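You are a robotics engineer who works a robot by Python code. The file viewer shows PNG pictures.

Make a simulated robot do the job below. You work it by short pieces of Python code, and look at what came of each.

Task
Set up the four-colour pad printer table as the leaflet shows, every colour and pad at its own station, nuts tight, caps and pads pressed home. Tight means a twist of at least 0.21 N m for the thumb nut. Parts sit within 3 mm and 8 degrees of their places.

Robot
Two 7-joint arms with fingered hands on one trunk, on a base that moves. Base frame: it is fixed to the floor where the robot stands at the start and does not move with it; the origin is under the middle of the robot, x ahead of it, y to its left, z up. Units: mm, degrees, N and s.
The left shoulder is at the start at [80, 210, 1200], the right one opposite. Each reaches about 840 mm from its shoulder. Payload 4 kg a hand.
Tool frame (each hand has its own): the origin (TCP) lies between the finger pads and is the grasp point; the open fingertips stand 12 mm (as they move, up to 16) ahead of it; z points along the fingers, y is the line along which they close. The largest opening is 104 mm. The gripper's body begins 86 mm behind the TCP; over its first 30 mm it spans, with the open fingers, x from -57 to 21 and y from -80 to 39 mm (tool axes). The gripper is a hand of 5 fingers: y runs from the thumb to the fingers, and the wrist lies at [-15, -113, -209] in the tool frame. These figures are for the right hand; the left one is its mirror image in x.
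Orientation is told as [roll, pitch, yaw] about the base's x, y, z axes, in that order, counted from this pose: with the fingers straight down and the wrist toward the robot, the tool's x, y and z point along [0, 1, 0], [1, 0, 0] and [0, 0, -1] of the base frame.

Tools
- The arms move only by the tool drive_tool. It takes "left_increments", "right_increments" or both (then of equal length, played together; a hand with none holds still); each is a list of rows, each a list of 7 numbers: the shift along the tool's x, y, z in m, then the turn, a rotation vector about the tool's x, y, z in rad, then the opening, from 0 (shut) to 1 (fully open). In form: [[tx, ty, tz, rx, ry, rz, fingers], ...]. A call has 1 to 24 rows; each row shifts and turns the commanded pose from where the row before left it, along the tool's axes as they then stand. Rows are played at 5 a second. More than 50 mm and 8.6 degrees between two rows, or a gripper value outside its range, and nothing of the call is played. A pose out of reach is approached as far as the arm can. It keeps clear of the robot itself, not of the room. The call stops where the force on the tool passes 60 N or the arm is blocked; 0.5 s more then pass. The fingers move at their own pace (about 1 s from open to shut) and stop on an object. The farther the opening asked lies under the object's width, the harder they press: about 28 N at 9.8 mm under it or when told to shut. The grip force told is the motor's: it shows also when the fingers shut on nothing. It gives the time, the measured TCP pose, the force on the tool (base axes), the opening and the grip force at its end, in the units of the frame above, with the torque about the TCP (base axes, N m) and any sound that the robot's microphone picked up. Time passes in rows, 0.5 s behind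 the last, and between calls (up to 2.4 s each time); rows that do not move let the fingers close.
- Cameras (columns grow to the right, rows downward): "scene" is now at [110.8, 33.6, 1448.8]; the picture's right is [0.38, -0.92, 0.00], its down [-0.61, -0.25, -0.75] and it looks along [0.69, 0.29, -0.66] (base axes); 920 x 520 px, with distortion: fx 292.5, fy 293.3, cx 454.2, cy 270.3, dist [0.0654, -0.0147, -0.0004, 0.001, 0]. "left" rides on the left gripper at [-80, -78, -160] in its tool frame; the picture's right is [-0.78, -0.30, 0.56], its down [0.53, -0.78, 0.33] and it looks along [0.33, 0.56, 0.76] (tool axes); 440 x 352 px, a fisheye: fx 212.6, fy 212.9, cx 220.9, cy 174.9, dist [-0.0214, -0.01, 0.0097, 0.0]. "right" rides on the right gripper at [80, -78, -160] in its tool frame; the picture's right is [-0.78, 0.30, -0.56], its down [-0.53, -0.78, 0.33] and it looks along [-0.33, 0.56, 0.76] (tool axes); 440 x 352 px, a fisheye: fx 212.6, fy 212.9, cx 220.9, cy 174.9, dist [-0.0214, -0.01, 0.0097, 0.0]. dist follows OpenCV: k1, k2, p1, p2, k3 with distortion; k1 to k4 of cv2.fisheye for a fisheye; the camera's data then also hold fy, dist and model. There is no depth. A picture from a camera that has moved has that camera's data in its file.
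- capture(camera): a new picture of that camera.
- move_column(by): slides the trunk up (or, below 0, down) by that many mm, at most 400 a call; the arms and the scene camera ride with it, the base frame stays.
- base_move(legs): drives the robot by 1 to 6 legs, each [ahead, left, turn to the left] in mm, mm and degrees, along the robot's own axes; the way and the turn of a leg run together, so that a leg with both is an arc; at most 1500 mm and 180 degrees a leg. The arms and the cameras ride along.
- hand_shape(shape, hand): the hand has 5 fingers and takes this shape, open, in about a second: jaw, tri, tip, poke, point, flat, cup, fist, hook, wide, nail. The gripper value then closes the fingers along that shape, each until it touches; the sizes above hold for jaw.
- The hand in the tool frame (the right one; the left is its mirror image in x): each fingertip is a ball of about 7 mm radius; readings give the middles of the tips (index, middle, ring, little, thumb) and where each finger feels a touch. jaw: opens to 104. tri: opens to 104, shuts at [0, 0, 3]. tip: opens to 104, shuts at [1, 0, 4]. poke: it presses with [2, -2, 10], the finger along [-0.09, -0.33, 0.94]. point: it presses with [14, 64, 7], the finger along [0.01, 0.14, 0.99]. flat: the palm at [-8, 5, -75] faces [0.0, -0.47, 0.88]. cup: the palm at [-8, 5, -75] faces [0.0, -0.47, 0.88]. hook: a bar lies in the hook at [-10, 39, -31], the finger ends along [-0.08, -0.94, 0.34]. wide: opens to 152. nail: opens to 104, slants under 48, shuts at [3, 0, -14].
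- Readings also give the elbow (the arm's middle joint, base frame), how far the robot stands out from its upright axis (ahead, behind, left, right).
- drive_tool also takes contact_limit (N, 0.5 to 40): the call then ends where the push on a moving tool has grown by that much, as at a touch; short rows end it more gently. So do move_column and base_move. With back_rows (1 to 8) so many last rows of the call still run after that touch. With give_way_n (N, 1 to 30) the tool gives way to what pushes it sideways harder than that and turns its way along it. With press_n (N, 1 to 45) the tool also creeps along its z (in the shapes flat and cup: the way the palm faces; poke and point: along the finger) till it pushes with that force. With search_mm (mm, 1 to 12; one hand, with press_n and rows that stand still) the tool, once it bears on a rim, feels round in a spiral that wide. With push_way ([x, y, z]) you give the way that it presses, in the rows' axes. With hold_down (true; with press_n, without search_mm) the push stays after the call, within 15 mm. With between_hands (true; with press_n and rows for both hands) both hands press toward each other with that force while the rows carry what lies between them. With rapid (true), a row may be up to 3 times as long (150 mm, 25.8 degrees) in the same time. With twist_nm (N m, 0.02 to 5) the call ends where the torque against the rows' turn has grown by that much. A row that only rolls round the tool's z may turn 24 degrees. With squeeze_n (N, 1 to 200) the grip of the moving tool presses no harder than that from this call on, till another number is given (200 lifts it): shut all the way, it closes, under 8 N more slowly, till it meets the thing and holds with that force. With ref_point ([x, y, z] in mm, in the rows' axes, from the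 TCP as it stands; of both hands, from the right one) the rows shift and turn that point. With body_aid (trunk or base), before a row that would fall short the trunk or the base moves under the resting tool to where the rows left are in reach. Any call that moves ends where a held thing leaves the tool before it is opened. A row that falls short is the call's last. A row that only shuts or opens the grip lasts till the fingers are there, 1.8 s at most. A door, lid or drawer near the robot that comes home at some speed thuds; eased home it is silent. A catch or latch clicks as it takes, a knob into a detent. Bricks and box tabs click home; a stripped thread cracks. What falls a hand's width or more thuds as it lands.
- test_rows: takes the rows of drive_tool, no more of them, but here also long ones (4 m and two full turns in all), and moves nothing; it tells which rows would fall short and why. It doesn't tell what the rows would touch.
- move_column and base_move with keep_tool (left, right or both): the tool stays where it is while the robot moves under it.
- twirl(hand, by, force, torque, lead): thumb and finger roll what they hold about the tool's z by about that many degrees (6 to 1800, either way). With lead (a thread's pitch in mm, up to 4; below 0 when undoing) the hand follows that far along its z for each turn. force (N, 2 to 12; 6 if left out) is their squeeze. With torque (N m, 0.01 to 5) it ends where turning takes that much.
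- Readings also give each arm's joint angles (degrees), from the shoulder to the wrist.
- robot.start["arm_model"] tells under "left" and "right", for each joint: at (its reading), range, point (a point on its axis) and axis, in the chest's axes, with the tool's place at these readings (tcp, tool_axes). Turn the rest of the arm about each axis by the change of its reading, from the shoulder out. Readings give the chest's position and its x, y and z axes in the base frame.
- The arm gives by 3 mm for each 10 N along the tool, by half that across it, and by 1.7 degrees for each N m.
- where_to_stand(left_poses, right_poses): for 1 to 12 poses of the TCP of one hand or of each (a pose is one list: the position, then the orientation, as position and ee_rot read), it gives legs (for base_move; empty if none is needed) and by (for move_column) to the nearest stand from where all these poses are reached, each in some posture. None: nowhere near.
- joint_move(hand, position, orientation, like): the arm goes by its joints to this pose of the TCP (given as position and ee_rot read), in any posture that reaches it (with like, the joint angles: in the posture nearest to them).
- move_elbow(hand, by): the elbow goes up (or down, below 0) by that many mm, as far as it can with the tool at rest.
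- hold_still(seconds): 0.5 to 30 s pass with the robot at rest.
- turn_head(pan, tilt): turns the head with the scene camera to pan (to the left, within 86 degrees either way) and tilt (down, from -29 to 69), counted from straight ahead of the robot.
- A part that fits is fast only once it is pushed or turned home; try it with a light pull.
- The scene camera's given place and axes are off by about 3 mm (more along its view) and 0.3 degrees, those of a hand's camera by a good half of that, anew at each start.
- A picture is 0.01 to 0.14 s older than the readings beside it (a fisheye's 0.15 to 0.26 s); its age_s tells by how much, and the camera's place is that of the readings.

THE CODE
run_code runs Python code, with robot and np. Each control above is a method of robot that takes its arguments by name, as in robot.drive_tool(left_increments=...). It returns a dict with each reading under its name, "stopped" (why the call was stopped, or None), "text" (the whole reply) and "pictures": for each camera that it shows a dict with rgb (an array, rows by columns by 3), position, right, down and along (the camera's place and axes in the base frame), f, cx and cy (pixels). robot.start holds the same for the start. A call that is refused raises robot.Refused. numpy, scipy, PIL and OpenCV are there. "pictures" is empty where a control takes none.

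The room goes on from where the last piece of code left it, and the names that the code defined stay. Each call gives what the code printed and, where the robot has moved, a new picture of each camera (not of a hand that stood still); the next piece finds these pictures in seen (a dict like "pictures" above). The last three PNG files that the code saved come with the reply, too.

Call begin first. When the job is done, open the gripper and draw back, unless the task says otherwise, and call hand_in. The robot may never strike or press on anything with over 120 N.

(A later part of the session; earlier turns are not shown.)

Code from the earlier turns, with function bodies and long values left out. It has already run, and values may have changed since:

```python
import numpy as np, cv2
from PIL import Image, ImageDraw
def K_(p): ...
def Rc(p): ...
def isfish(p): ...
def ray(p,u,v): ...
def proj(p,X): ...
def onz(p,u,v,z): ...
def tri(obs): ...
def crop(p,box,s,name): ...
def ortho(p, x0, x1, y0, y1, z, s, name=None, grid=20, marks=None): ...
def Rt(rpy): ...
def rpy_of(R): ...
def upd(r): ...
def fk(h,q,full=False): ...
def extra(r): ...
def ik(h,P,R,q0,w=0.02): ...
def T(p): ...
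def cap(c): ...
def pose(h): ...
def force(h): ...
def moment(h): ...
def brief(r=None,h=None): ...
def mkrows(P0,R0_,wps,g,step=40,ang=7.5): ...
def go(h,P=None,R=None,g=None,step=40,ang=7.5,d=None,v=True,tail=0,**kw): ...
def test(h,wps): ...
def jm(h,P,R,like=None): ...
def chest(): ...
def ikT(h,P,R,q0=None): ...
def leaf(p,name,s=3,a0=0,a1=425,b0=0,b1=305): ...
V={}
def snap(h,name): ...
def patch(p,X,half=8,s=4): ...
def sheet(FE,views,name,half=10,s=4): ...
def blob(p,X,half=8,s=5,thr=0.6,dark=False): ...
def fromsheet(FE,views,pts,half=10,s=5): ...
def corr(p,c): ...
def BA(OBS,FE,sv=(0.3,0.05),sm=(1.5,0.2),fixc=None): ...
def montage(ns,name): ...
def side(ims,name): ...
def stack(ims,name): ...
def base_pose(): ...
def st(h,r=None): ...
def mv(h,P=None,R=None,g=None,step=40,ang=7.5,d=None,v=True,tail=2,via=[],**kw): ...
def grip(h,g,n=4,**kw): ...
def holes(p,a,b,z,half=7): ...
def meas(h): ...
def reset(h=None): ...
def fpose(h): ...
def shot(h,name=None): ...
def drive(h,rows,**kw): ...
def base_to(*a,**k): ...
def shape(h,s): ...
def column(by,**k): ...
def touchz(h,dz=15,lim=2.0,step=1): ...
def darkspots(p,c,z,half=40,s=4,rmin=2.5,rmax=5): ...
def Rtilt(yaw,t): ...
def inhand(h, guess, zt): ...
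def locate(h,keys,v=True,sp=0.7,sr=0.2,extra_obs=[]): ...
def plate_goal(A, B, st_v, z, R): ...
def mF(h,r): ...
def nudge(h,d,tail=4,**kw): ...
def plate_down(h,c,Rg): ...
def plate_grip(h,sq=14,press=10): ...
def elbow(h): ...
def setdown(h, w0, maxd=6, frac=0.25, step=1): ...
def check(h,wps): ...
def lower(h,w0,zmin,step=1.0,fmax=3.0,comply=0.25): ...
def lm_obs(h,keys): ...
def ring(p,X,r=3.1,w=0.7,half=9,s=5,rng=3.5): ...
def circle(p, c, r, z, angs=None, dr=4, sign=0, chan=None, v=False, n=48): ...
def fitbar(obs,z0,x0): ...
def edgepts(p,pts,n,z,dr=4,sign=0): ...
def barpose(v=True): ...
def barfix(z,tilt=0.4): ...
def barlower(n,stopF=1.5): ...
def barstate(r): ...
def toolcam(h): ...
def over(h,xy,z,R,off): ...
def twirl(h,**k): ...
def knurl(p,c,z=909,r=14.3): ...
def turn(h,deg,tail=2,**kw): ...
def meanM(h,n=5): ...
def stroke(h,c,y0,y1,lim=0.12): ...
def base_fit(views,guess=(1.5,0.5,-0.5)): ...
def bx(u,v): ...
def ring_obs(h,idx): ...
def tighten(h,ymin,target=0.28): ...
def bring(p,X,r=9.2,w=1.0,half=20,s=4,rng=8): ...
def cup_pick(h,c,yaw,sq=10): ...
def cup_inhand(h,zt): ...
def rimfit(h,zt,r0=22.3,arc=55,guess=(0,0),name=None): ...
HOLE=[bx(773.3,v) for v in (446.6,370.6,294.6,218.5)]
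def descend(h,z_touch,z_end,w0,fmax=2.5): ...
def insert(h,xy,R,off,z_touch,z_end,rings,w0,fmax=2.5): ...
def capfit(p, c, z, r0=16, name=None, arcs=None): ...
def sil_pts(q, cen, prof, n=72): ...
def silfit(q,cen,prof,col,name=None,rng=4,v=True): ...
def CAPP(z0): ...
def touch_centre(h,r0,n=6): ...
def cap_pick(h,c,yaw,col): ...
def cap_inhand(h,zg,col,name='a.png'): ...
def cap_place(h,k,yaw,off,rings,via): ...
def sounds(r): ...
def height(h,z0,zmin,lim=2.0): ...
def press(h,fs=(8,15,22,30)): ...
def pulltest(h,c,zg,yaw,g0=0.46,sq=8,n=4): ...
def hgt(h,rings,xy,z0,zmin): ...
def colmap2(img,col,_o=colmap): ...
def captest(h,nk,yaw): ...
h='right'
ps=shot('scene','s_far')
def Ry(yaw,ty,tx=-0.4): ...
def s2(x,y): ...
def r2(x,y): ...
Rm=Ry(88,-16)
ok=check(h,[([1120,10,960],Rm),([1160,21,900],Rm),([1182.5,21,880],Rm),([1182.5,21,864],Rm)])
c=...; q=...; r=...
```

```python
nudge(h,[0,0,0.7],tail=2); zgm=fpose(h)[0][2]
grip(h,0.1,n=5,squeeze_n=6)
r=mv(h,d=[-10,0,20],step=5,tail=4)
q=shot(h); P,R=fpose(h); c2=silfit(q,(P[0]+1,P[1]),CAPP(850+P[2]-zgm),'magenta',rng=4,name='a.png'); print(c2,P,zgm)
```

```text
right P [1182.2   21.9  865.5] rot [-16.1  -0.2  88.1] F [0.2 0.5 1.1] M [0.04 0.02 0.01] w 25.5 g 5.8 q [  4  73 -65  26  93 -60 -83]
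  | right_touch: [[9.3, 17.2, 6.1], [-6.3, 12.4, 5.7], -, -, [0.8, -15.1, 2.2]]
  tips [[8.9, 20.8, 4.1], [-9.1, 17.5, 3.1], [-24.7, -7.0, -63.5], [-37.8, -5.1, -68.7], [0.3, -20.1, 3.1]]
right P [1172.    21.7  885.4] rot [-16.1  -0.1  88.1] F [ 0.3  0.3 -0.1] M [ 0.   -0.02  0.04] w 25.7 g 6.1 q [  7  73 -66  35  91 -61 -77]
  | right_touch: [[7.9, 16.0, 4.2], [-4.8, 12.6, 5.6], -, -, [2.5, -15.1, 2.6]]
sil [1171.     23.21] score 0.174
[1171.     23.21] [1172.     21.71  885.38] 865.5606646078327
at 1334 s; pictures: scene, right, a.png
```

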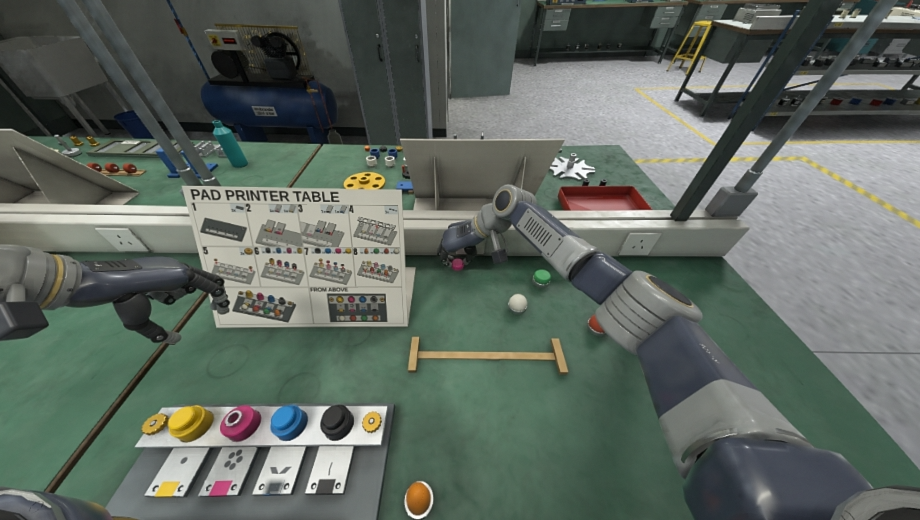

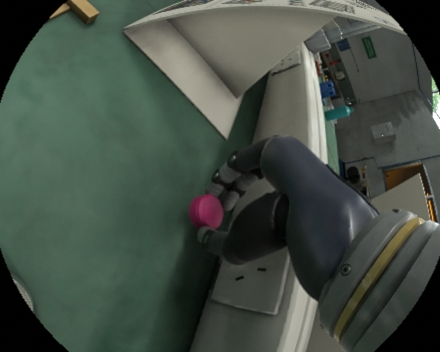

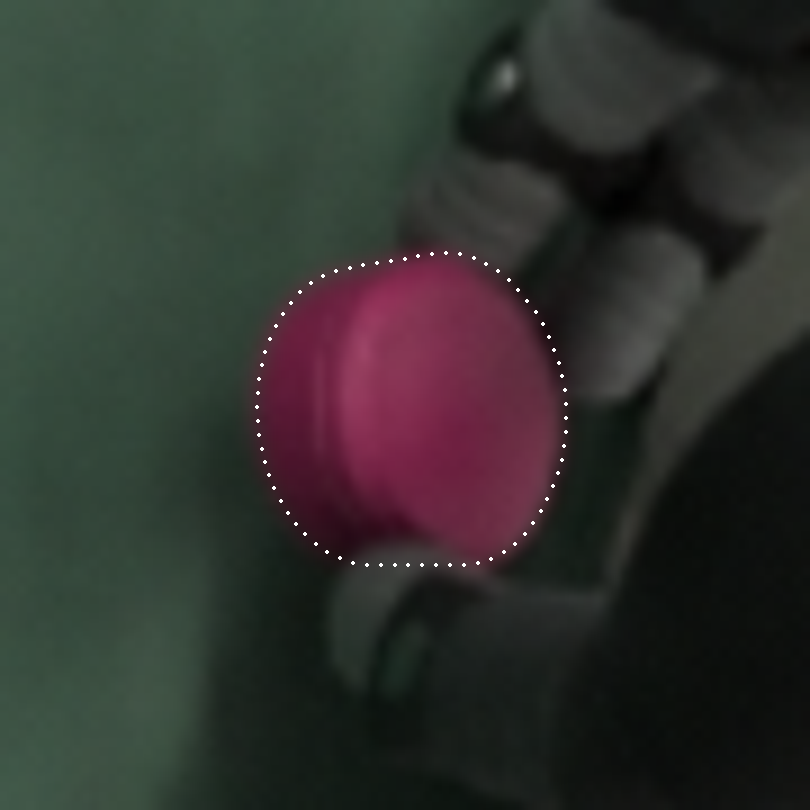

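```python
Rs=Ry(65,-16)
wps=[([1130,10,930],Rm),([1000,10,950],Ry(75,-16)),([835,30,940],Rs),([835,30,875],Rs)]
ok=check(h,wps+[([835,30,864],Rs)]); print(ok)
if ok:
    mv(h,*wps[-1],via=wps[:-1],step=20,tail=3); print(elbow(h))
    r=mv(h,[835,30,863],Rs,step=1.5,contact_limit=1.5,tail=2)
```

```text
True
right P [833.7  28.9 876.7] rot [-15.9  -0.2  65.3] F [0.1 0.2 0.1] M [ 0.02 -0.02 -0.05] w 25.0 g 5.6 q [  39   55 -105  127   26  -71   21]
  | right_touch: [[7.0, 16.2, 3.8], [-6.3, 12.4, 5.2], -, -, [0.1, -15.1, 2.5]]
[ 759. -349. 1016.]
right P [834.8  30.3 865. ] rot [-16.   -0.5  65.2] F [0.  0.6 1.3] M [-0.03 -0.01  0.03] w 25.6 g 5.9 q [  40   54 -107  125   23  -69   21]
  | right_touch: [[8.3, 16.6, 5.1], [-5.7, 12.9, 4.6], -, -, [0.9, -14.7, 2.6]]
  | stopped in row 10 (right hand): the force on the tool changed by as much as was asked; the commanded pose now lies on the row's line, as far along as the tool got
at 1342 s; pictures: scene, right
```

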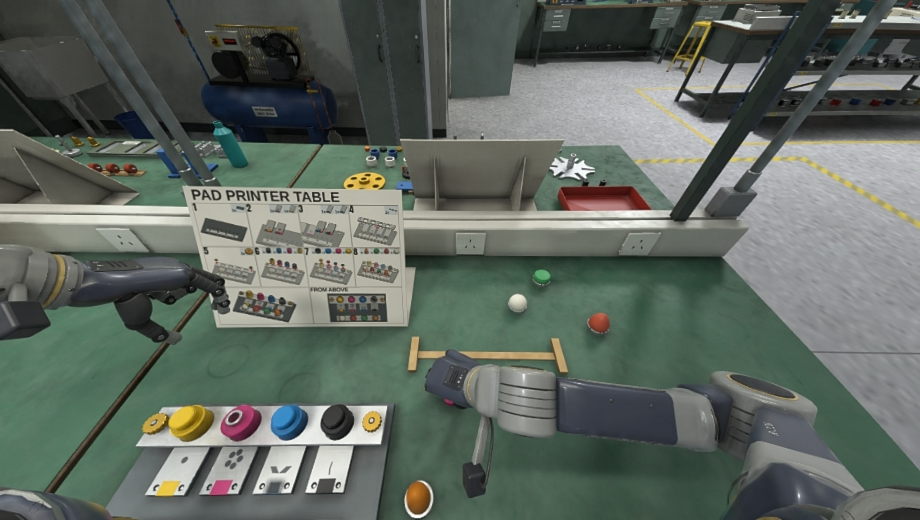

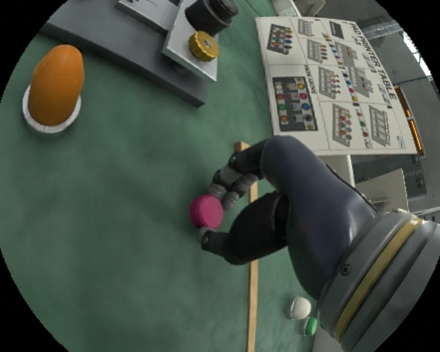

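```python
nudge(h,[0,0,0.6],tail=1)
grip(h,0.46,n=4)
mv(h,d=[0,0,20],step=5,tail=5,v=False)
q=shot(h,'r_or1'); c=silfit(q,(835,30),CAPP(850),'magenta',rng=5); print(c)
x=np.ravel(proj(q,np.array([680,80,875.]))); print(x)
crop(q,(max(0,int(x[0])-60),max(0,int(x[1])-65),int(x[0])+60,int(x[1])+65),7,'a.png')
```

```text
right P [834.8  29.8 865.6] rot [-16.1  -0.6  65.2] F [-0.2 -0.1 -0.3] M [-0.04  0.03  0.  ] w 47.2 g 0.1 q [  41   54 -107  126   23  -69   21]
  tips [[8.7, 31.0, 3.6], [-8.4, 30.9, 4.3], [-25.0, -7.4, -56.1], [-37.4, -8.8, -62.1], [0.4, -32.6, 3.6]]
sil [834.25  31.25] score 0.224
[834.25  31.25]
[ 47.93 105.86]
at 1347 s; pictures: scene, right, a.png
```

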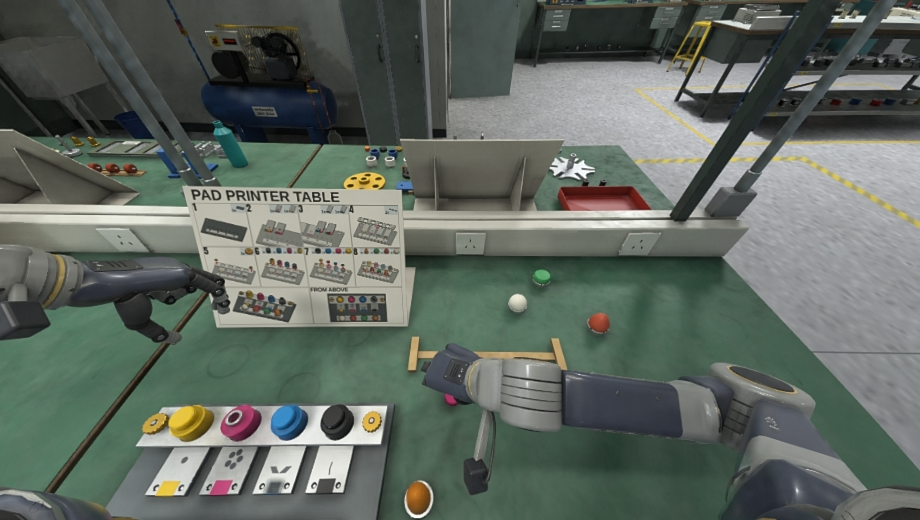

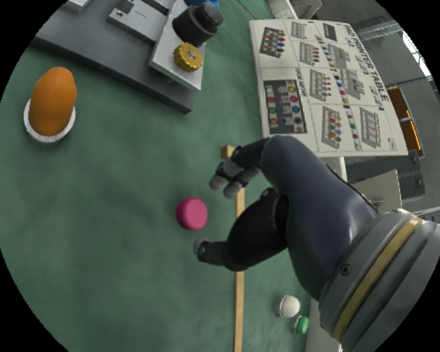

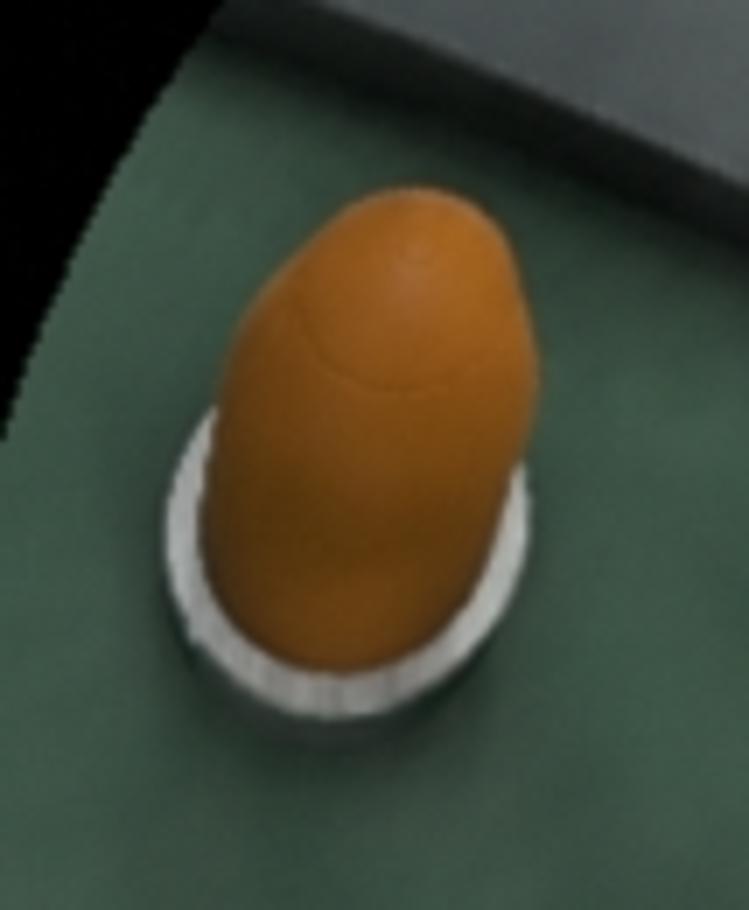

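```python
mv(h,[900,-40,980],Ry(45,0),via=[([840,28,950],Ry(62,-12))],step=25,tail=1,v=False)
column(70)
r=base_to(320,190); print(r['stopped']); st('right'); st('left'); print(elbow('right'),elbow('left'))
upd(robot.turn_head(pan=0,tilt=55))
ok=check(h,[([834,31,960],Rtilt(20,-.4)),([834,31,863],Rtilt(20,-.4)),([834,31,975],Rtilt(20,-.4)),([797,371,975],Rtilt(35,-.4)),([775,371,928],Rtilt(35,-.4))]); print(ok)
if ok:
    mv(h,[834,31,915],Rtilt(20,-.4),via=[([834,31,970],Rtilt(20,-.4))],step=25,tail=5)
    c=silfit(shot(h),(834,31),CAPP(850),'magenta',rng=10,name='a.png')
```

```text
[ 497.35   30.01 1254.3 ] None
base [ 316.1  189.8 1255.3] [311.8 189.5   0.6] None
None
right P [ 722.9  118.6 1050.6] rot [ 0.  -0.4 44.7] F [ 0.3  0.1 -0.5] M [-0.02  0.01 -0.02] w 47.6 g 0.0 q [ 46  62 -72 122  60 -84  20]
left P [ 696.5  581.9 1109.5] rot [  0.   -0.2 -30.2] F [-0.7  1.2  0.4] M [ 0.02 -0.02  0.01] w 47.2 g 0.1 q [103  98 -82 105 119 -62 -31]
[ 567. -224. 1111.] [ 302.  686. 1298.]
True
right P [833.6  31.4 915.3] rot [-0.  -0.3 20.3] F [ 0.  -0.   0.2] M [ 0.02  0.05 -0.01] w 47.6 g 0.2 q [ 56  48 -83 100  37 -66  18]
sil [833.    30.25] score 0.240
at 1357 s; pictures: scene, right, left, a.png
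```

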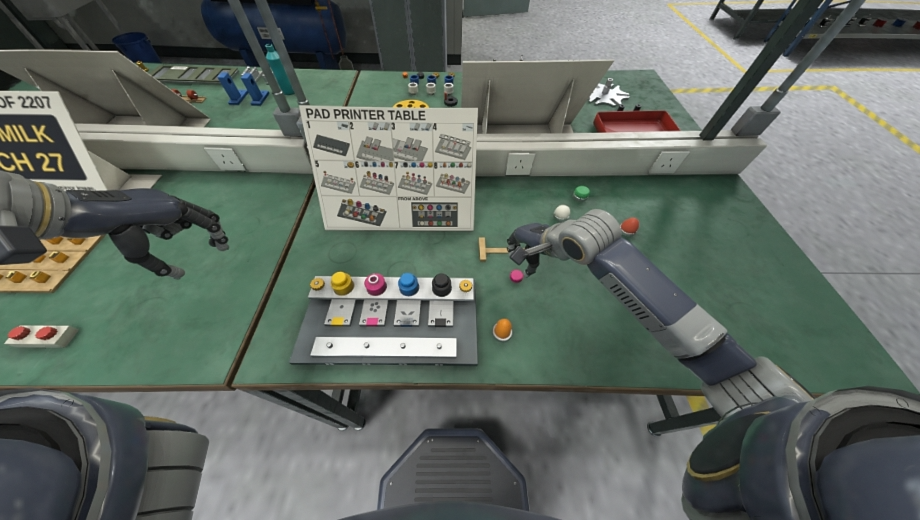

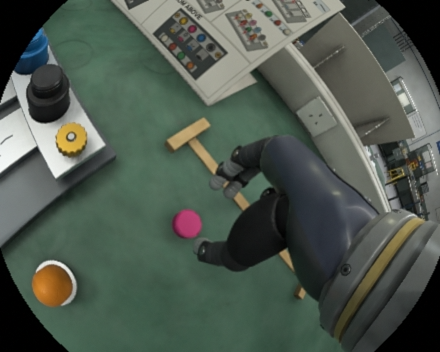

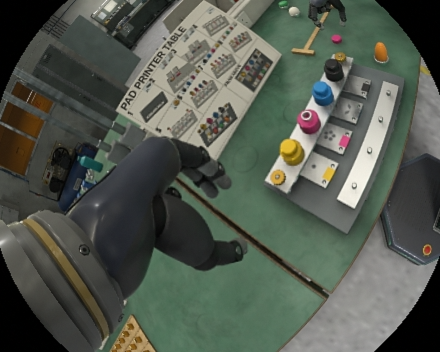

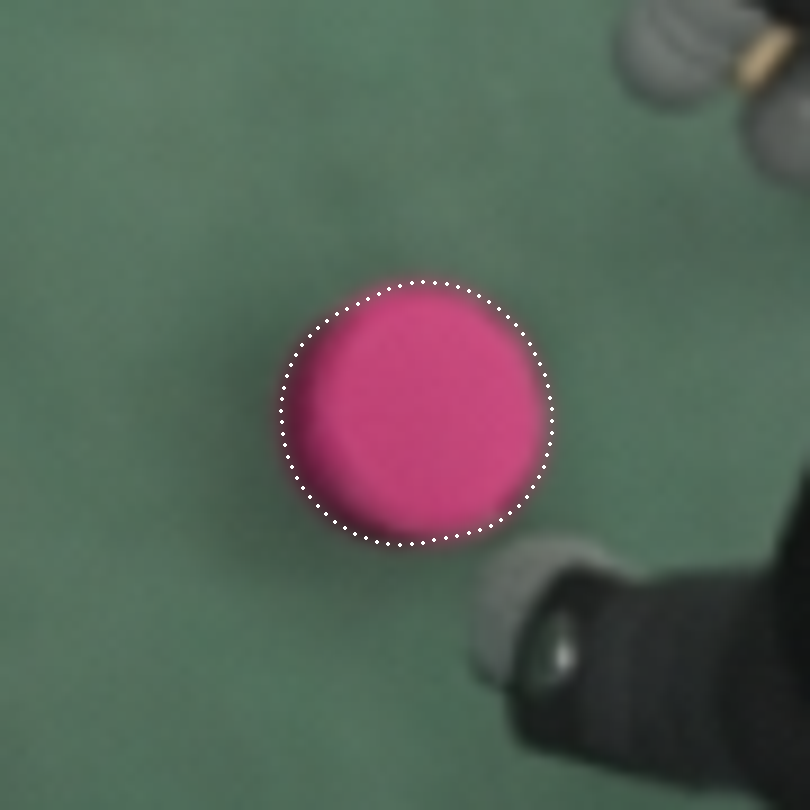

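```python
zg=cap_pick(h,c,20,'magenta'); print(zg)
mv(h,d=[0,0,0],tail=3,v=False)
off=cap_inhand(h,zg,'magenta'); print(off); touch_centre(h,16,4)
```

```text
sil [833.    30.25] score 0.230
right P [833.5  30.1 863.1] rot [ 0.  -0.4 19.9] F [0.1 0.6 0.1] M [0.   0.01 0.01] w 47.6 g 0.1 q [ 58  43 -88  94  33 -58  17]
right P [833.7  30.1 863.1] rot [ 0.  -0.4 19.9] F [ 0.1 -0.1  0.2] M [ 0.03 -0.01  0.01] w 23.5 g 7.4 q [ 58  43 -88  94  33 -58  17]
  | right_touch: [[7.7, 14.3, 4.3], [-6.3, 12.6, 3.4], -, -, [0.3, -17.4, 2.8]]
  tips [[9.5, 18.5, 4.4], [-9.5, 18.0, 4.1], [-24.8, -7.1, -64.2], [-36.1, -6.0, -69.4], [-0.4, -22.1, 3.1]]
863.0982446372941
sil [0.25 0.  ] score 0.182
[ 0.25 -0.   13.1 ]
touch centre [ 1.51 -0.73  3.58] 4
at 1367 s; pictures: scene, right, a.png
```

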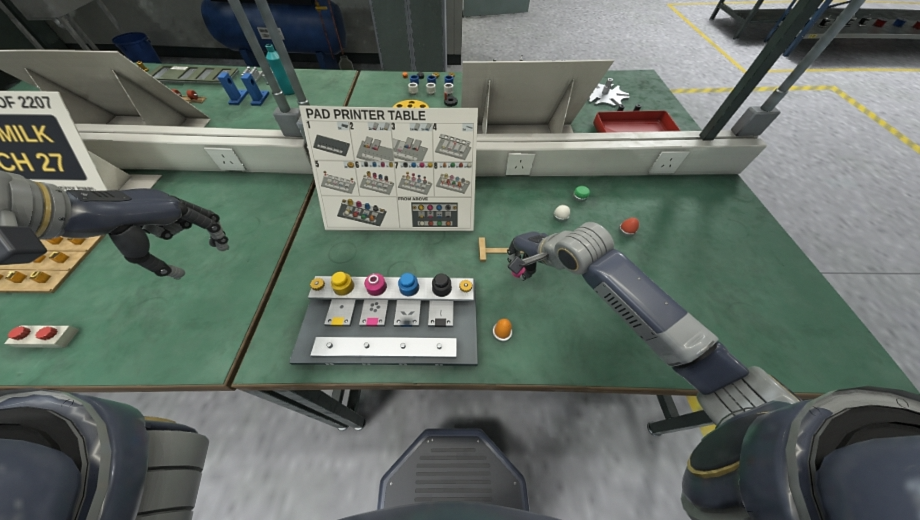

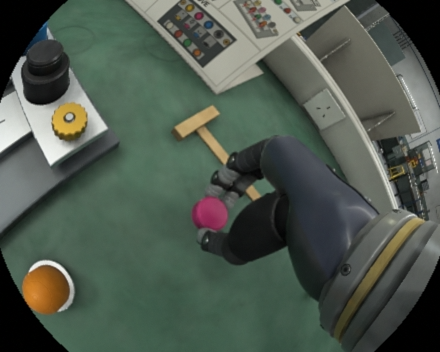

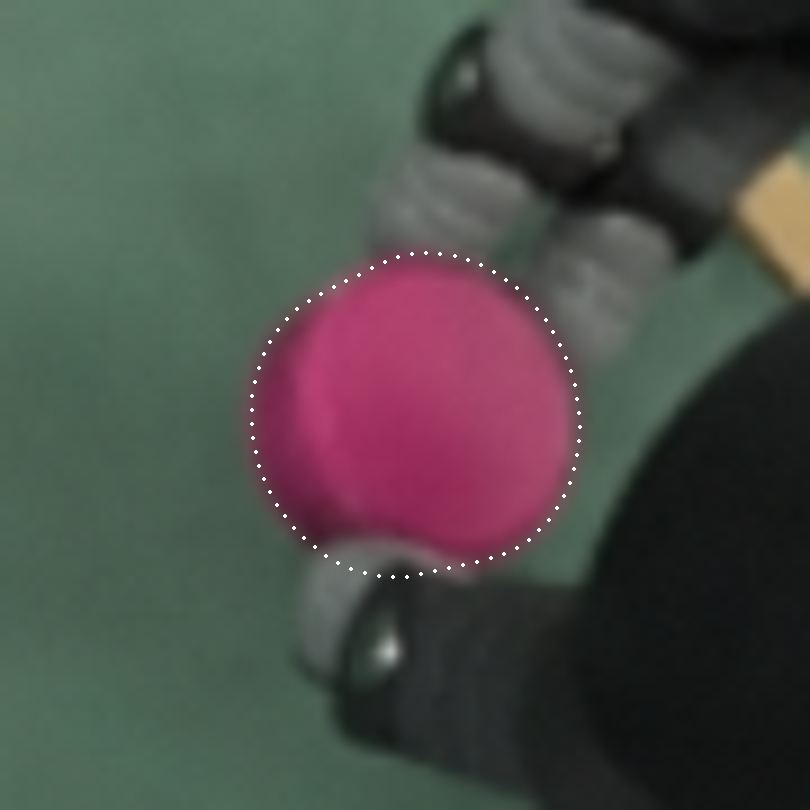

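```python
mv(h,[797,371,962],Rtilt(30,-.4),via=[([833,35,975],Rtilt(20,-.4)),([805,300,978],Rtilt(30,-.4))],step=25,tail=5); print(elbow(h))
locate(h,[],extra_obs=ring_obs(h,[0,1,2,3,4,5]))
q=shot(h)
I=Image.fromarray(q['rgb']).resize((1320,1056),Image.BICUBIC); d=ImageDraw.Draw(I)
for X in [bx(637.1,v) for v in (446.7,370.9,294.5,218.4)]:
    x=np.ravel(proj(q,np.array([X[0],X[1],889.5]))); x=(x+.5)*3; d.ellipse([x[0]-3,x[1]-3,x[0]+3,x[1]+3],outline=(255,0,0))
x=(np.ravel(proj(q,np.array([*HOLE[1],929.5])))+.5)*3; d.ellipse([x[0]-3,x[1]-3,x[0]+3,x[1]+3],outline=(0,255,0))
I.save('a.png')
```

```text
right P [796.5 372.2 961.2] rot [-0.  -0.9 29.9] F [-0.1  0.2 -0.2] M [-0.   -0.01 -0.01] w 23.3 g 8.1 q [ -9  63 -72  76  30 -74  51]
  | right_touch: [[8.3, 15.0, 4.2], [-6.0, 13.2, 3.6], -, -, [2.2, -16.0, 2.8]]
[ 663.    5. 1110.]
locate [ 0.43  0.66  0.09 -0.07 -0.03  0.09] res [-0.1  0.3  0.  -0.1 -0.  -0.1 -0.3 -0.1  0.  -0.1  0.5  0.2]
at 1372 s; pictures: scene, right, a.png
```

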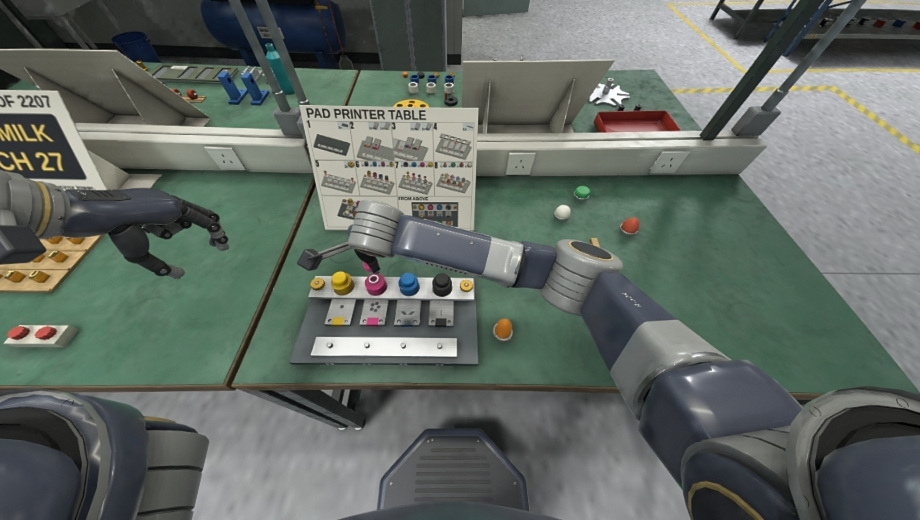

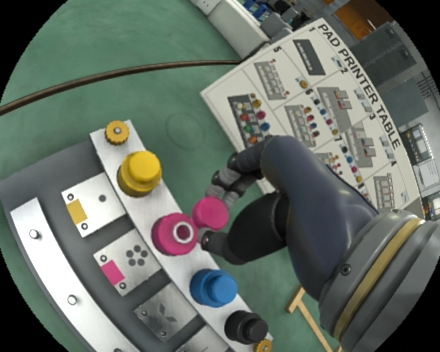

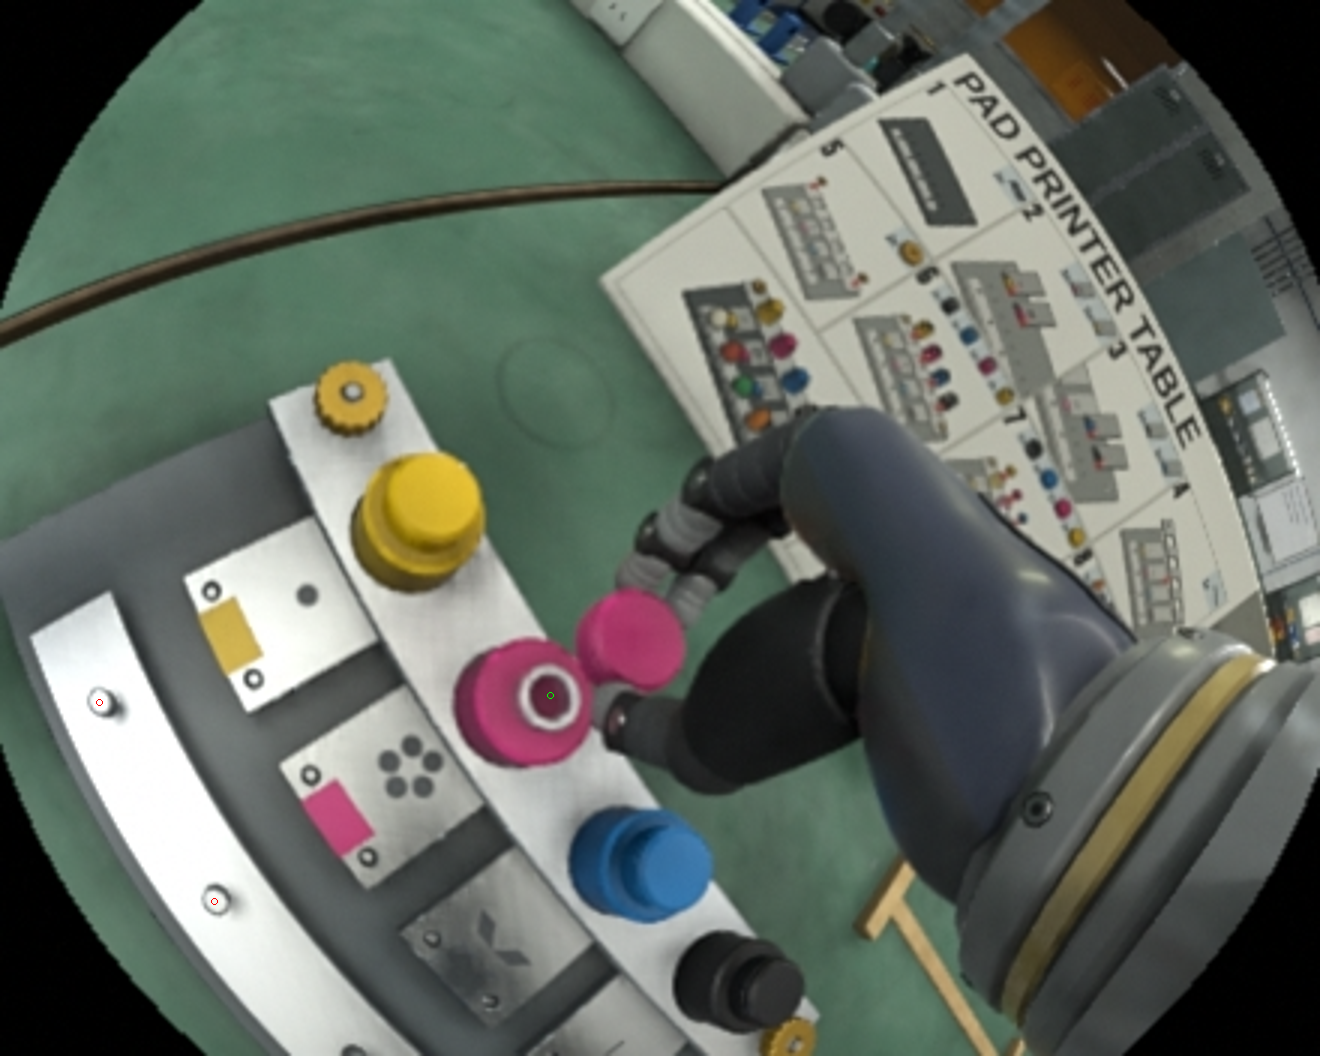

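```python
nk=cap_place(h,1,30,off,[0,1,2,3],via=[])
```

```text
locate [ 0.2  -0.11 -0.35 -0.04 -0.07  0.06] res [-0.1  0.3  0.2 -0.2  0.   0.  -0.1 -0.1]
neck [774.9 371.  929.5]
touch centre [ 0.86 -0.09  3.69] 4
err [-0.52 -0.18] [775.7 370.7 944.4]
1.2 [ 0.2  0.1 -0.5] []
0.3 [-0.3 -0.1  0.1] []
-0.6 [ 0.2  0.1 -0.2] []
-1.5 [-0.2 -0.1  0.1] []
-2.3 [-0.  -0.3  0.6] []
-3.1 [0.5 0.2 2.1] []
-4.2 [ 1.7 -0.2  0.6] []
-5.1 [ 1.1 -1.   0.2] []
-6.0 [ 0.9 -0.5  0. ] []
-7.1 [ 0.1 -0.5  0.4] []
-8.2 [-0.4  0.1 -0.1] []
-9.1 [0.  0.3 0. ] []
-10.2 [-0.1 -0.5  0.4] []
-11.2 [-0.1  0.2  0.7] []
-12.1 [ 0.2 -1.3  3.4] []
-12.6 [ 0.2 -0.4  3.5] []
-13.2 [-0.2 -0.5  5.2] []
at 1393 s; pictures: scene, right
```

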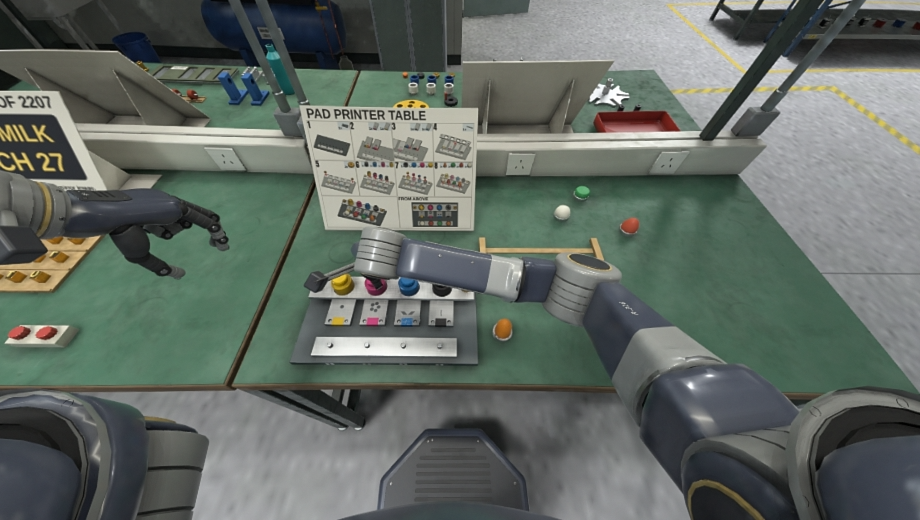

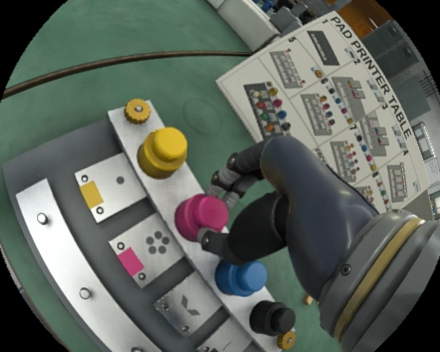

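```python
grip(h,0.44,n=4)
mv(h,d=[0,0,27],step=6,tail=2,v=False)
r=grip(h,0,n=5,squeeze_n=10)
hgt(h,[0,1,2,3],[nk[0],nk[1]],953,936)
press(h)
r=drive(h,[[0,0,0,0,0,0,0]]*10,press_n=3); locate(h,[],v=False,extra_obs=ring_obs(h,[0,1,2,3]),sp=2.0); print(fpose(h)[0].round(1),mF(h,r))
captest(h,nk,30)
```

```text
right P [775.9 368.7 929.8] rot [ 0.2 -0.4 30. ] F [ 0.2 -0.   0. ] M [ 0.02 -0.02  0.04] w 46.0 g 0.0 q [ -8  59 -75  78  27 -73  54]
  tips [[7.3, 30.2, 3.6], [-8.1, 30.2, 3.9], [-25.0, -7.4, -55.4], [-36.2, -7.9, -62.0], [-0.5, -30.9, 3.0]]
right P [775.7 368.8 956.6] rot [ 0.2 -0.4 30. ] F [ 0.1 -0.1  0. ] M [ 0.01 -0.03 -0.02] w 0.0 g 10.5 q [ -9  61 -73  80  29 -76  53]
  tips [[9.2, 1.8, 4.3], [-8.4, 2.1, 2.6], [-23.9, -7.3, -62.9], [-36.4, -6.8, -69.0], [0.1, -3.3, 2.2]]
height at 3 N: reading 945.8 located 944.1 [-0.3 -0.   3.1]
8 [774.7 371.6 945.6] [-0.6 -1.   7.1] 0.0 ['right_touch: [-, -, -, -, [1.8, -4.3, 6.3]]']
15 [775.2 371.7 945.7] [-1.7 -1.7 13.9] 0.0 ['right_touch: [[5.1, 2.4, 7.2], -, -, -, [2.3, -3.6, 7.3]]']
22 [775.1 371.  946. ] [-2.2 -2.8 20.8] 0.0 ['right_touch: [[4.4, 2.7, 6.5], -, -, -, [2.0, -5.7, 7.7]]']
30 [774.5 371.8 944.3] [-2.7 -3.3 28.5] 0.0 ['right_touch: [[5.3, 2.3, 8.6], -, -, -, [1.9, -5.1, 8.1]]']
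[775.4 372.4 943.9] [0.31 0.2  5.87]
right P [774.7 370.1 957. ] rot [ 0.2 -0.4 30. ] F [-0.2  0.1  0.1] M [-0.04 -0.01  0.02] w 47.8 g 0.0 q [ -9  61 -72  80  28 -76  52]
  tips [[9.0, 30.9, 4.3], [-9.5, 31.8, 4.1], [-25.3, -6.3, -56.4], [-36.0, -8.2, -61.5], [-0.2, -32.6, 2.9]]
right P [774.9 371.4 932.5] rot [-0.  -0.5 30. ] F [ 0.3  0.3 -0. ] M [-0.01  0.01  0.02] w 47.8 g 0.0 q [-10  58 -73  78  25 -74  53]
right P [775.  371.7 932.5] rot [-0.  -0.6 30. ] F [-0.2 -0.   0.2] M [-0.01 -0.04  0.01] w 26.2 g 6.2 q [-10  58 -73  78  25 -74  53]
  | right_touch: [[5.8, 14.9, 4.2], [-7.6, 14.5, 3.4], -, -, [-1.5, -14.6, 2.5]]
  tips [[9.4, 19.4, 3.9], [-9.3, 19.7, 3.7], [-25.4, -6.5, -65.2], [-36.8, -6.1, -70.1], [-0.3, -20.8, 3.3]]
[774.9 371.8 933.4] [-0.08  0.01 -1.42] []
[774.9 372.  934.4] [-0.06  0.09 -0.86] []
[774.9 372.  935.5] [-0.17 -0.02 -1.23] []
[774.9 372.  936.4] [-0.3  -0.03 -1.06] []
hold [-0.05  0.28 -1.51]
[775.1 372.1 935.4] [-0.24 -0.1  -1.14]
[775.1 372.1 934.3] [-0.69 -0.05 -1.31]
[775.2 372.1 933.5] [-0.4  -0.22 -1.37]
[775.1 372.2 932.4] [-0.5  -0.26  0.28]
[775.  372.3 931.5] [-0.55  0.03  1.6 ]
right P [775.1 372.3 931.6] rot [-0.1 -0.6 30. ] F [-0.   0.1  0.5] M [-0.02 -0.02 -0.01] w 47.9 g 0.1 q [-10  58 -73  78  25 -74  53]
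  tips [[9.5, 30.8, 4.6], [-8.1, 31.7, 4.0], [-24.9, -6.3, -56.0], [-36.4, -8.1, -61.7], [-0.9, -31.7, 2.5]]
right P [775.1 372.2 971.6] rot [-0.1 -0.6 30. ] F [ 0.1 -0.1  0.2] M [-0.02  0.03 -0.01] w 47.9 g 0.1 q [-10  62 -71  80  29 -78  52]
at 1437 s; pictures: scene, right
```

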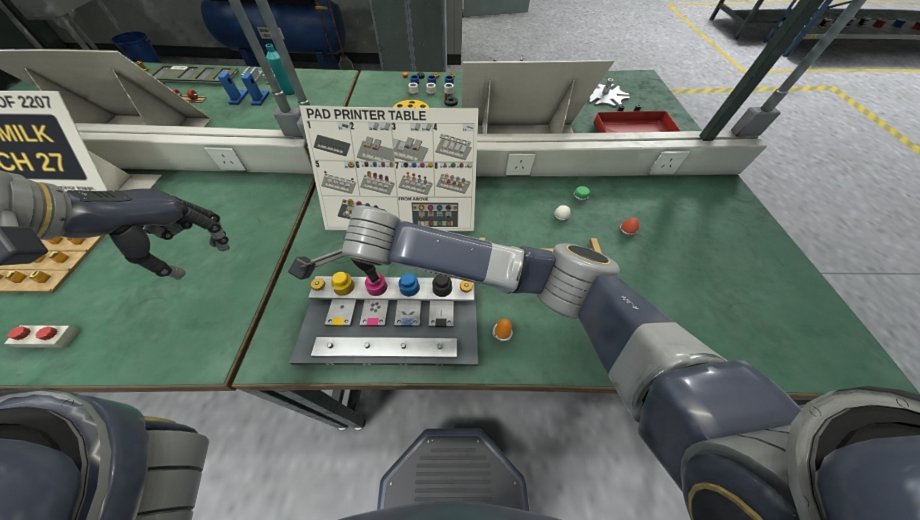

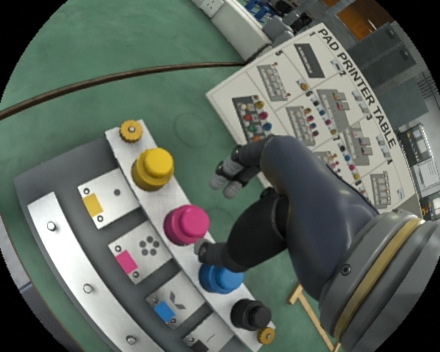

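```python
mv(h,[790,250,1010],Rtilt(25,-.4),via=[([775,372,1000],Rtilt(30,-.4))],step=30,tail=1,v=False)
r=base_to(220,240); print(r['stopped']); st('right'); print(elbow('right'),elbow('left'))
PEG=[np.array(bx(637.1,v))[:2] for v in (446.7,370.9,294.5,218.4)]; print(PEG)
views=[([690,300,960],25),([660,230,950],20),([680,140,950],15),([700,70,950],10)]
for i,(P,y) in enumerate(views):
    if not check(h,[(P,Rtilt(y,-.4))]): break
    mv(h,P,Rtilt(y,-.4),step=25,tail=5,v=False)
    locate(h,[],extra_obs=ring_obs(h,[4,5,6,7] if i<3 else [6,7]))
    shot(h,'pg%d'%i)
Image.fromarray(np.vstack([np.hstack([V['pg0']['rgb'],V['pg1']['rgb']]),np.hstack([V['pg2']['rgb'],V['pg3']['rgb']])])).resize((1760,1408),Image.BICUBIC).save('a.png')
```

```text
base [ 221.3  239.7 1253.2] [219.6 236.6   0.4] None
None
right P [ 695.6  298.8 1011.9] rot [-0.1 -0.2 24.9] F [ 0.3 -0.9 -0.1] M [-0.   -0.01 -0.03] w 47.9 g 0.1 q [ 11  61 -70  98  33 -87  47]
[ 553.  -38. 1100.] [ 211.  734. 1296.]
[array([639.72, 448.51]), array([639.04, 372.72]), array([638.36, 296.32]), array([637.69, 220.22])]
locate [-0.77  0.6  -1.06  0.11  0.07 -0.02] res [ 0.1  0.1 -0.4  0.1  0.1 -2.4 -0.1  0.1]
locate [-0.55  2.43 -0.39  0.06  0.07  0.07] res [-0.1  0.1 -0.1 -0.1  0.2 -0.  -0.2  0. ]
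locate [-1.02  0.39 -0.25  0.03  0.07  0.02] res [ 0.1 -0.  -0.1 -0.1 -0.1  0.2 -0.1 -0. ]
locate [ 0.55 -0.16  0.04 -0.02 -0.05 -0.09] res [ 0.1  0.1  0.  -0.1]
at 1448 s; pictures: scene, right, left, a.png
```

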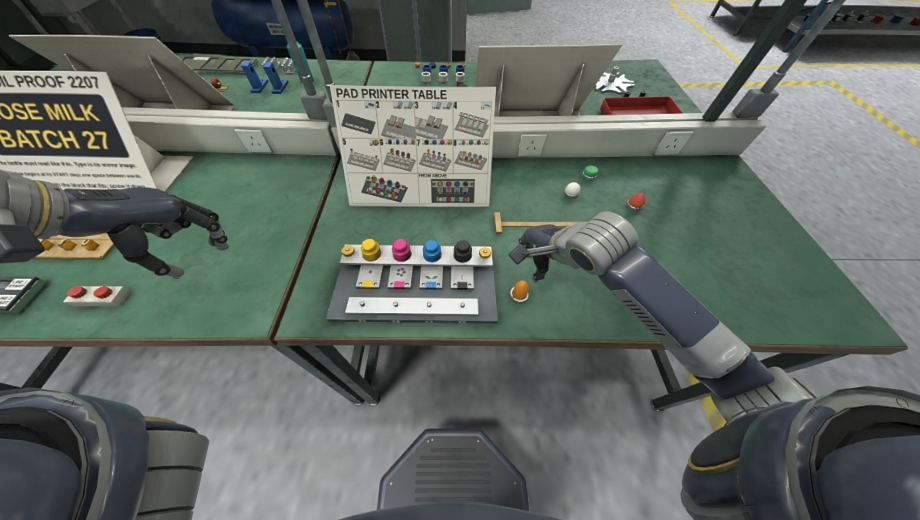

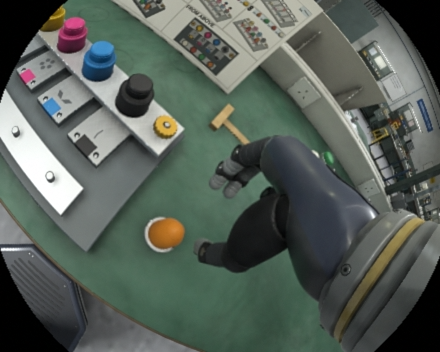

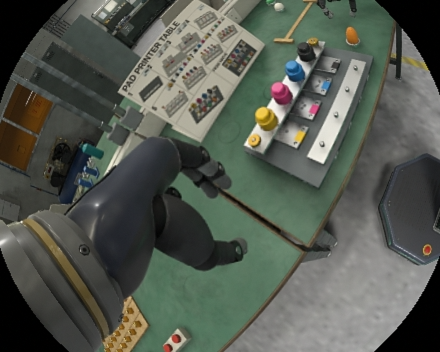

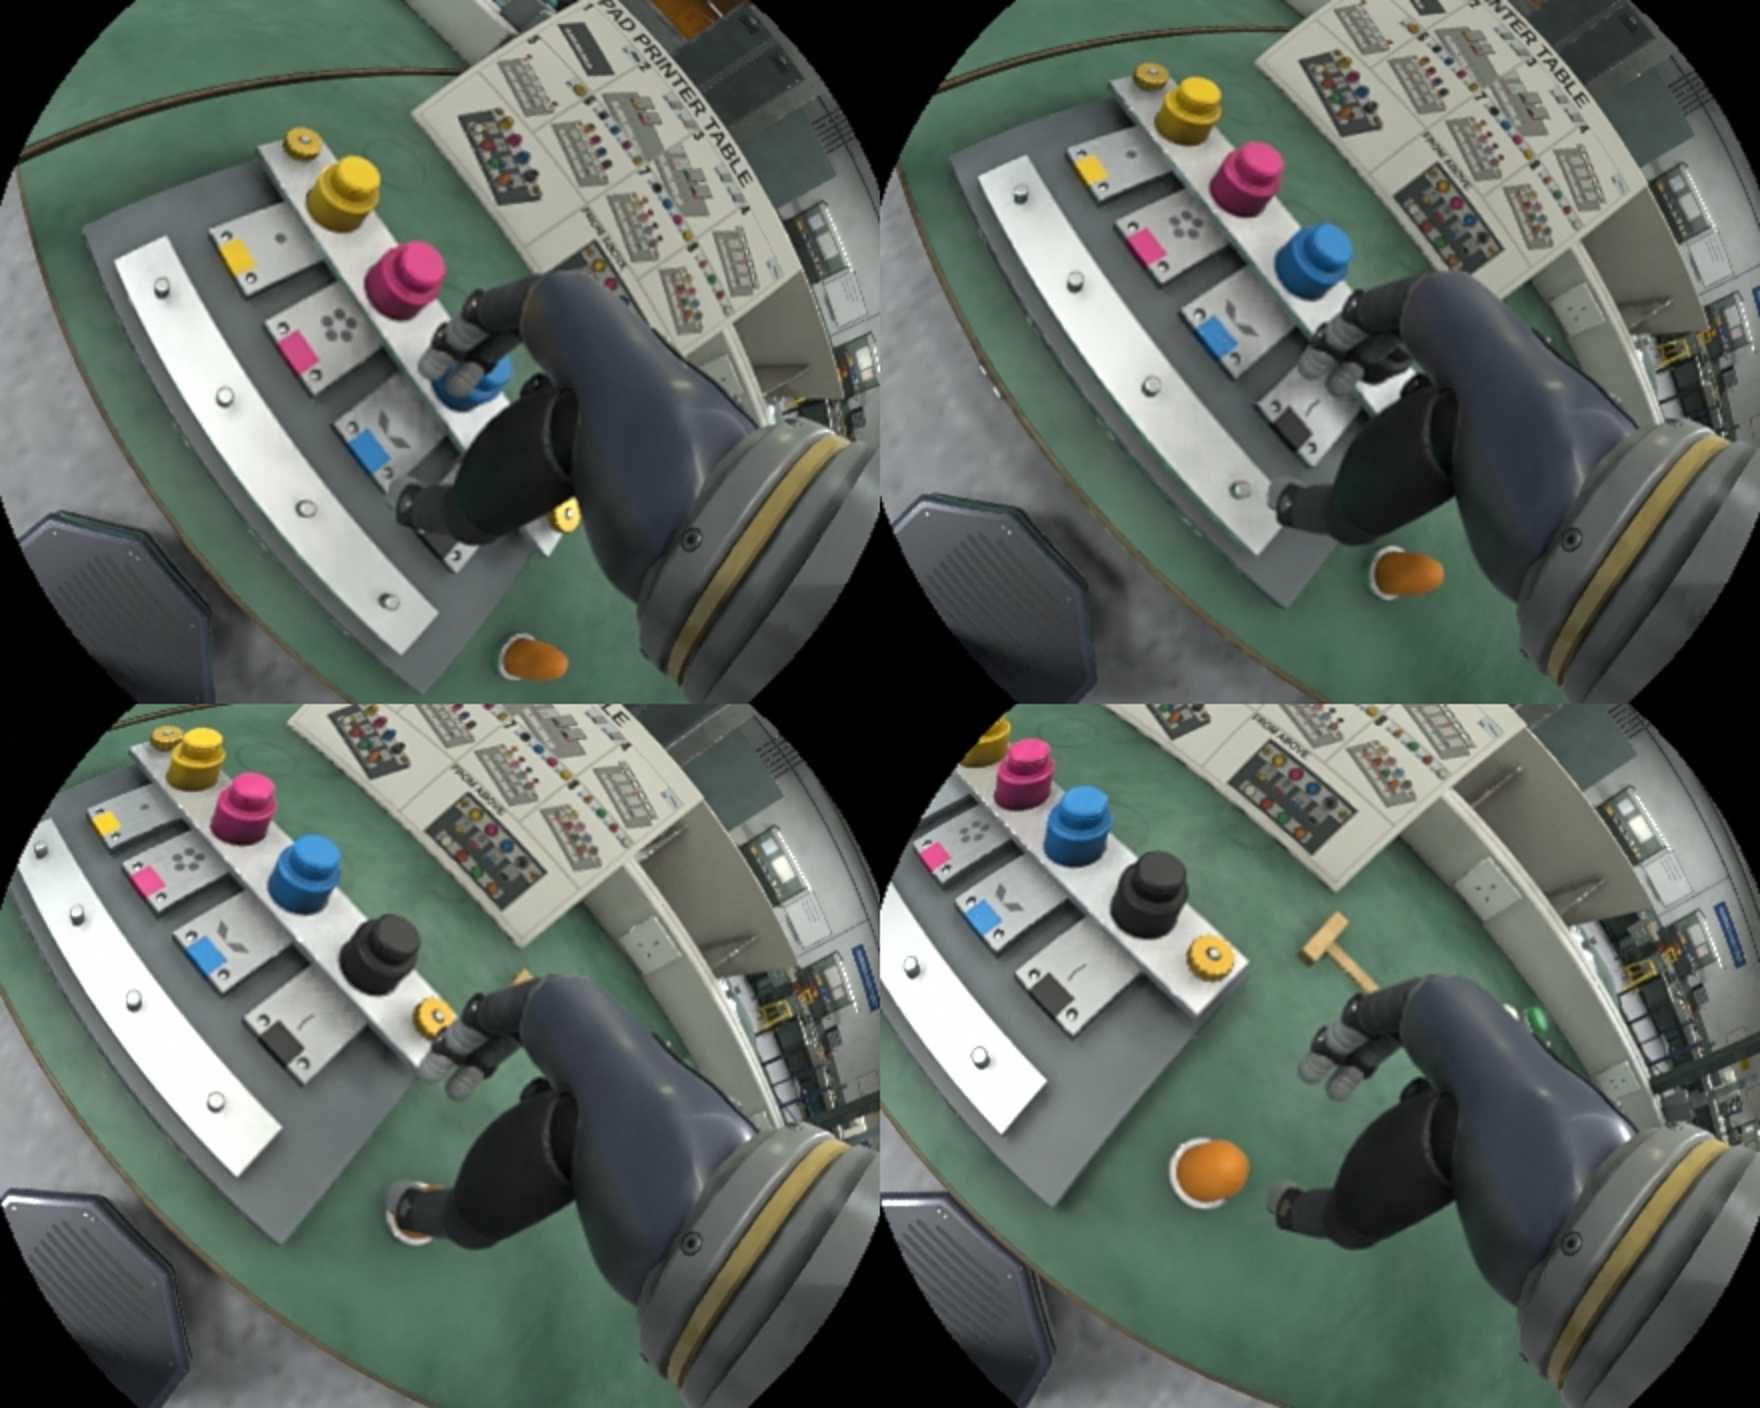

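```python
def ovl(q,X,circs,hw=16,S=12):
    x=np.ravel(proj(q,np.array(X,float))); c=x.round().astype(int)
    I=Image.fromarray(q['rgb']).crop((c[0]-hw,c[1]-hw,c[0]+hw,c[1]+hw)).resize((2*hw*S,2*hw*S),Image.BICUBIC); d=ImageDraw.Draw(I)
    for (cx,cy,r_,z,col) in circs:
        a=np.linspace(0,2*np.pi,36,endpoint=False); pts=proj(q,np.c_[cx+r_*np.cos(a),cy+r_*np.sin(a),np.full(36,z)])
        for w in pts: x_,y_=(w-c+hw+.5)*S; d.ellipse([x_-1.2,y_-1.2,x_+1.2,y_+1.2],fill=col)
    return np.array(I)
rows=[]
for nm in ['pg0','pg1','pg2','pg3']:
    rows.append(np.hstack([ovl(V[nm],[*PEG[k],884],[(*PEG[k],5,889.5,(255,0,0)),(*PEG[k],5,877,(0,0,255))],hw=12,S=14) for k in range(4)]))
Image.fromarray(np.vstack(rows)).save('a.png')
pc=(680,80)
ims=[ovl(V[nm],[*pc,875],[(*pc,21,850,(255,0,0)),(*pc,21,856,(0,0,255)),(*pc,17,856,(255,255,0)),(*pc,16,885,(0,255,255)),(*pc,1,905,(255,0,255))],hw=45,S=6) for nm in ['r_or1','pg0','pg1','pg3']]
Image.fromarray(np.vstack([np.hstack(ims[:2]),np.hstack(ims[2:])])).save('b.png')
```

```text
at 1448 s; pictures: a.png, b.png
```

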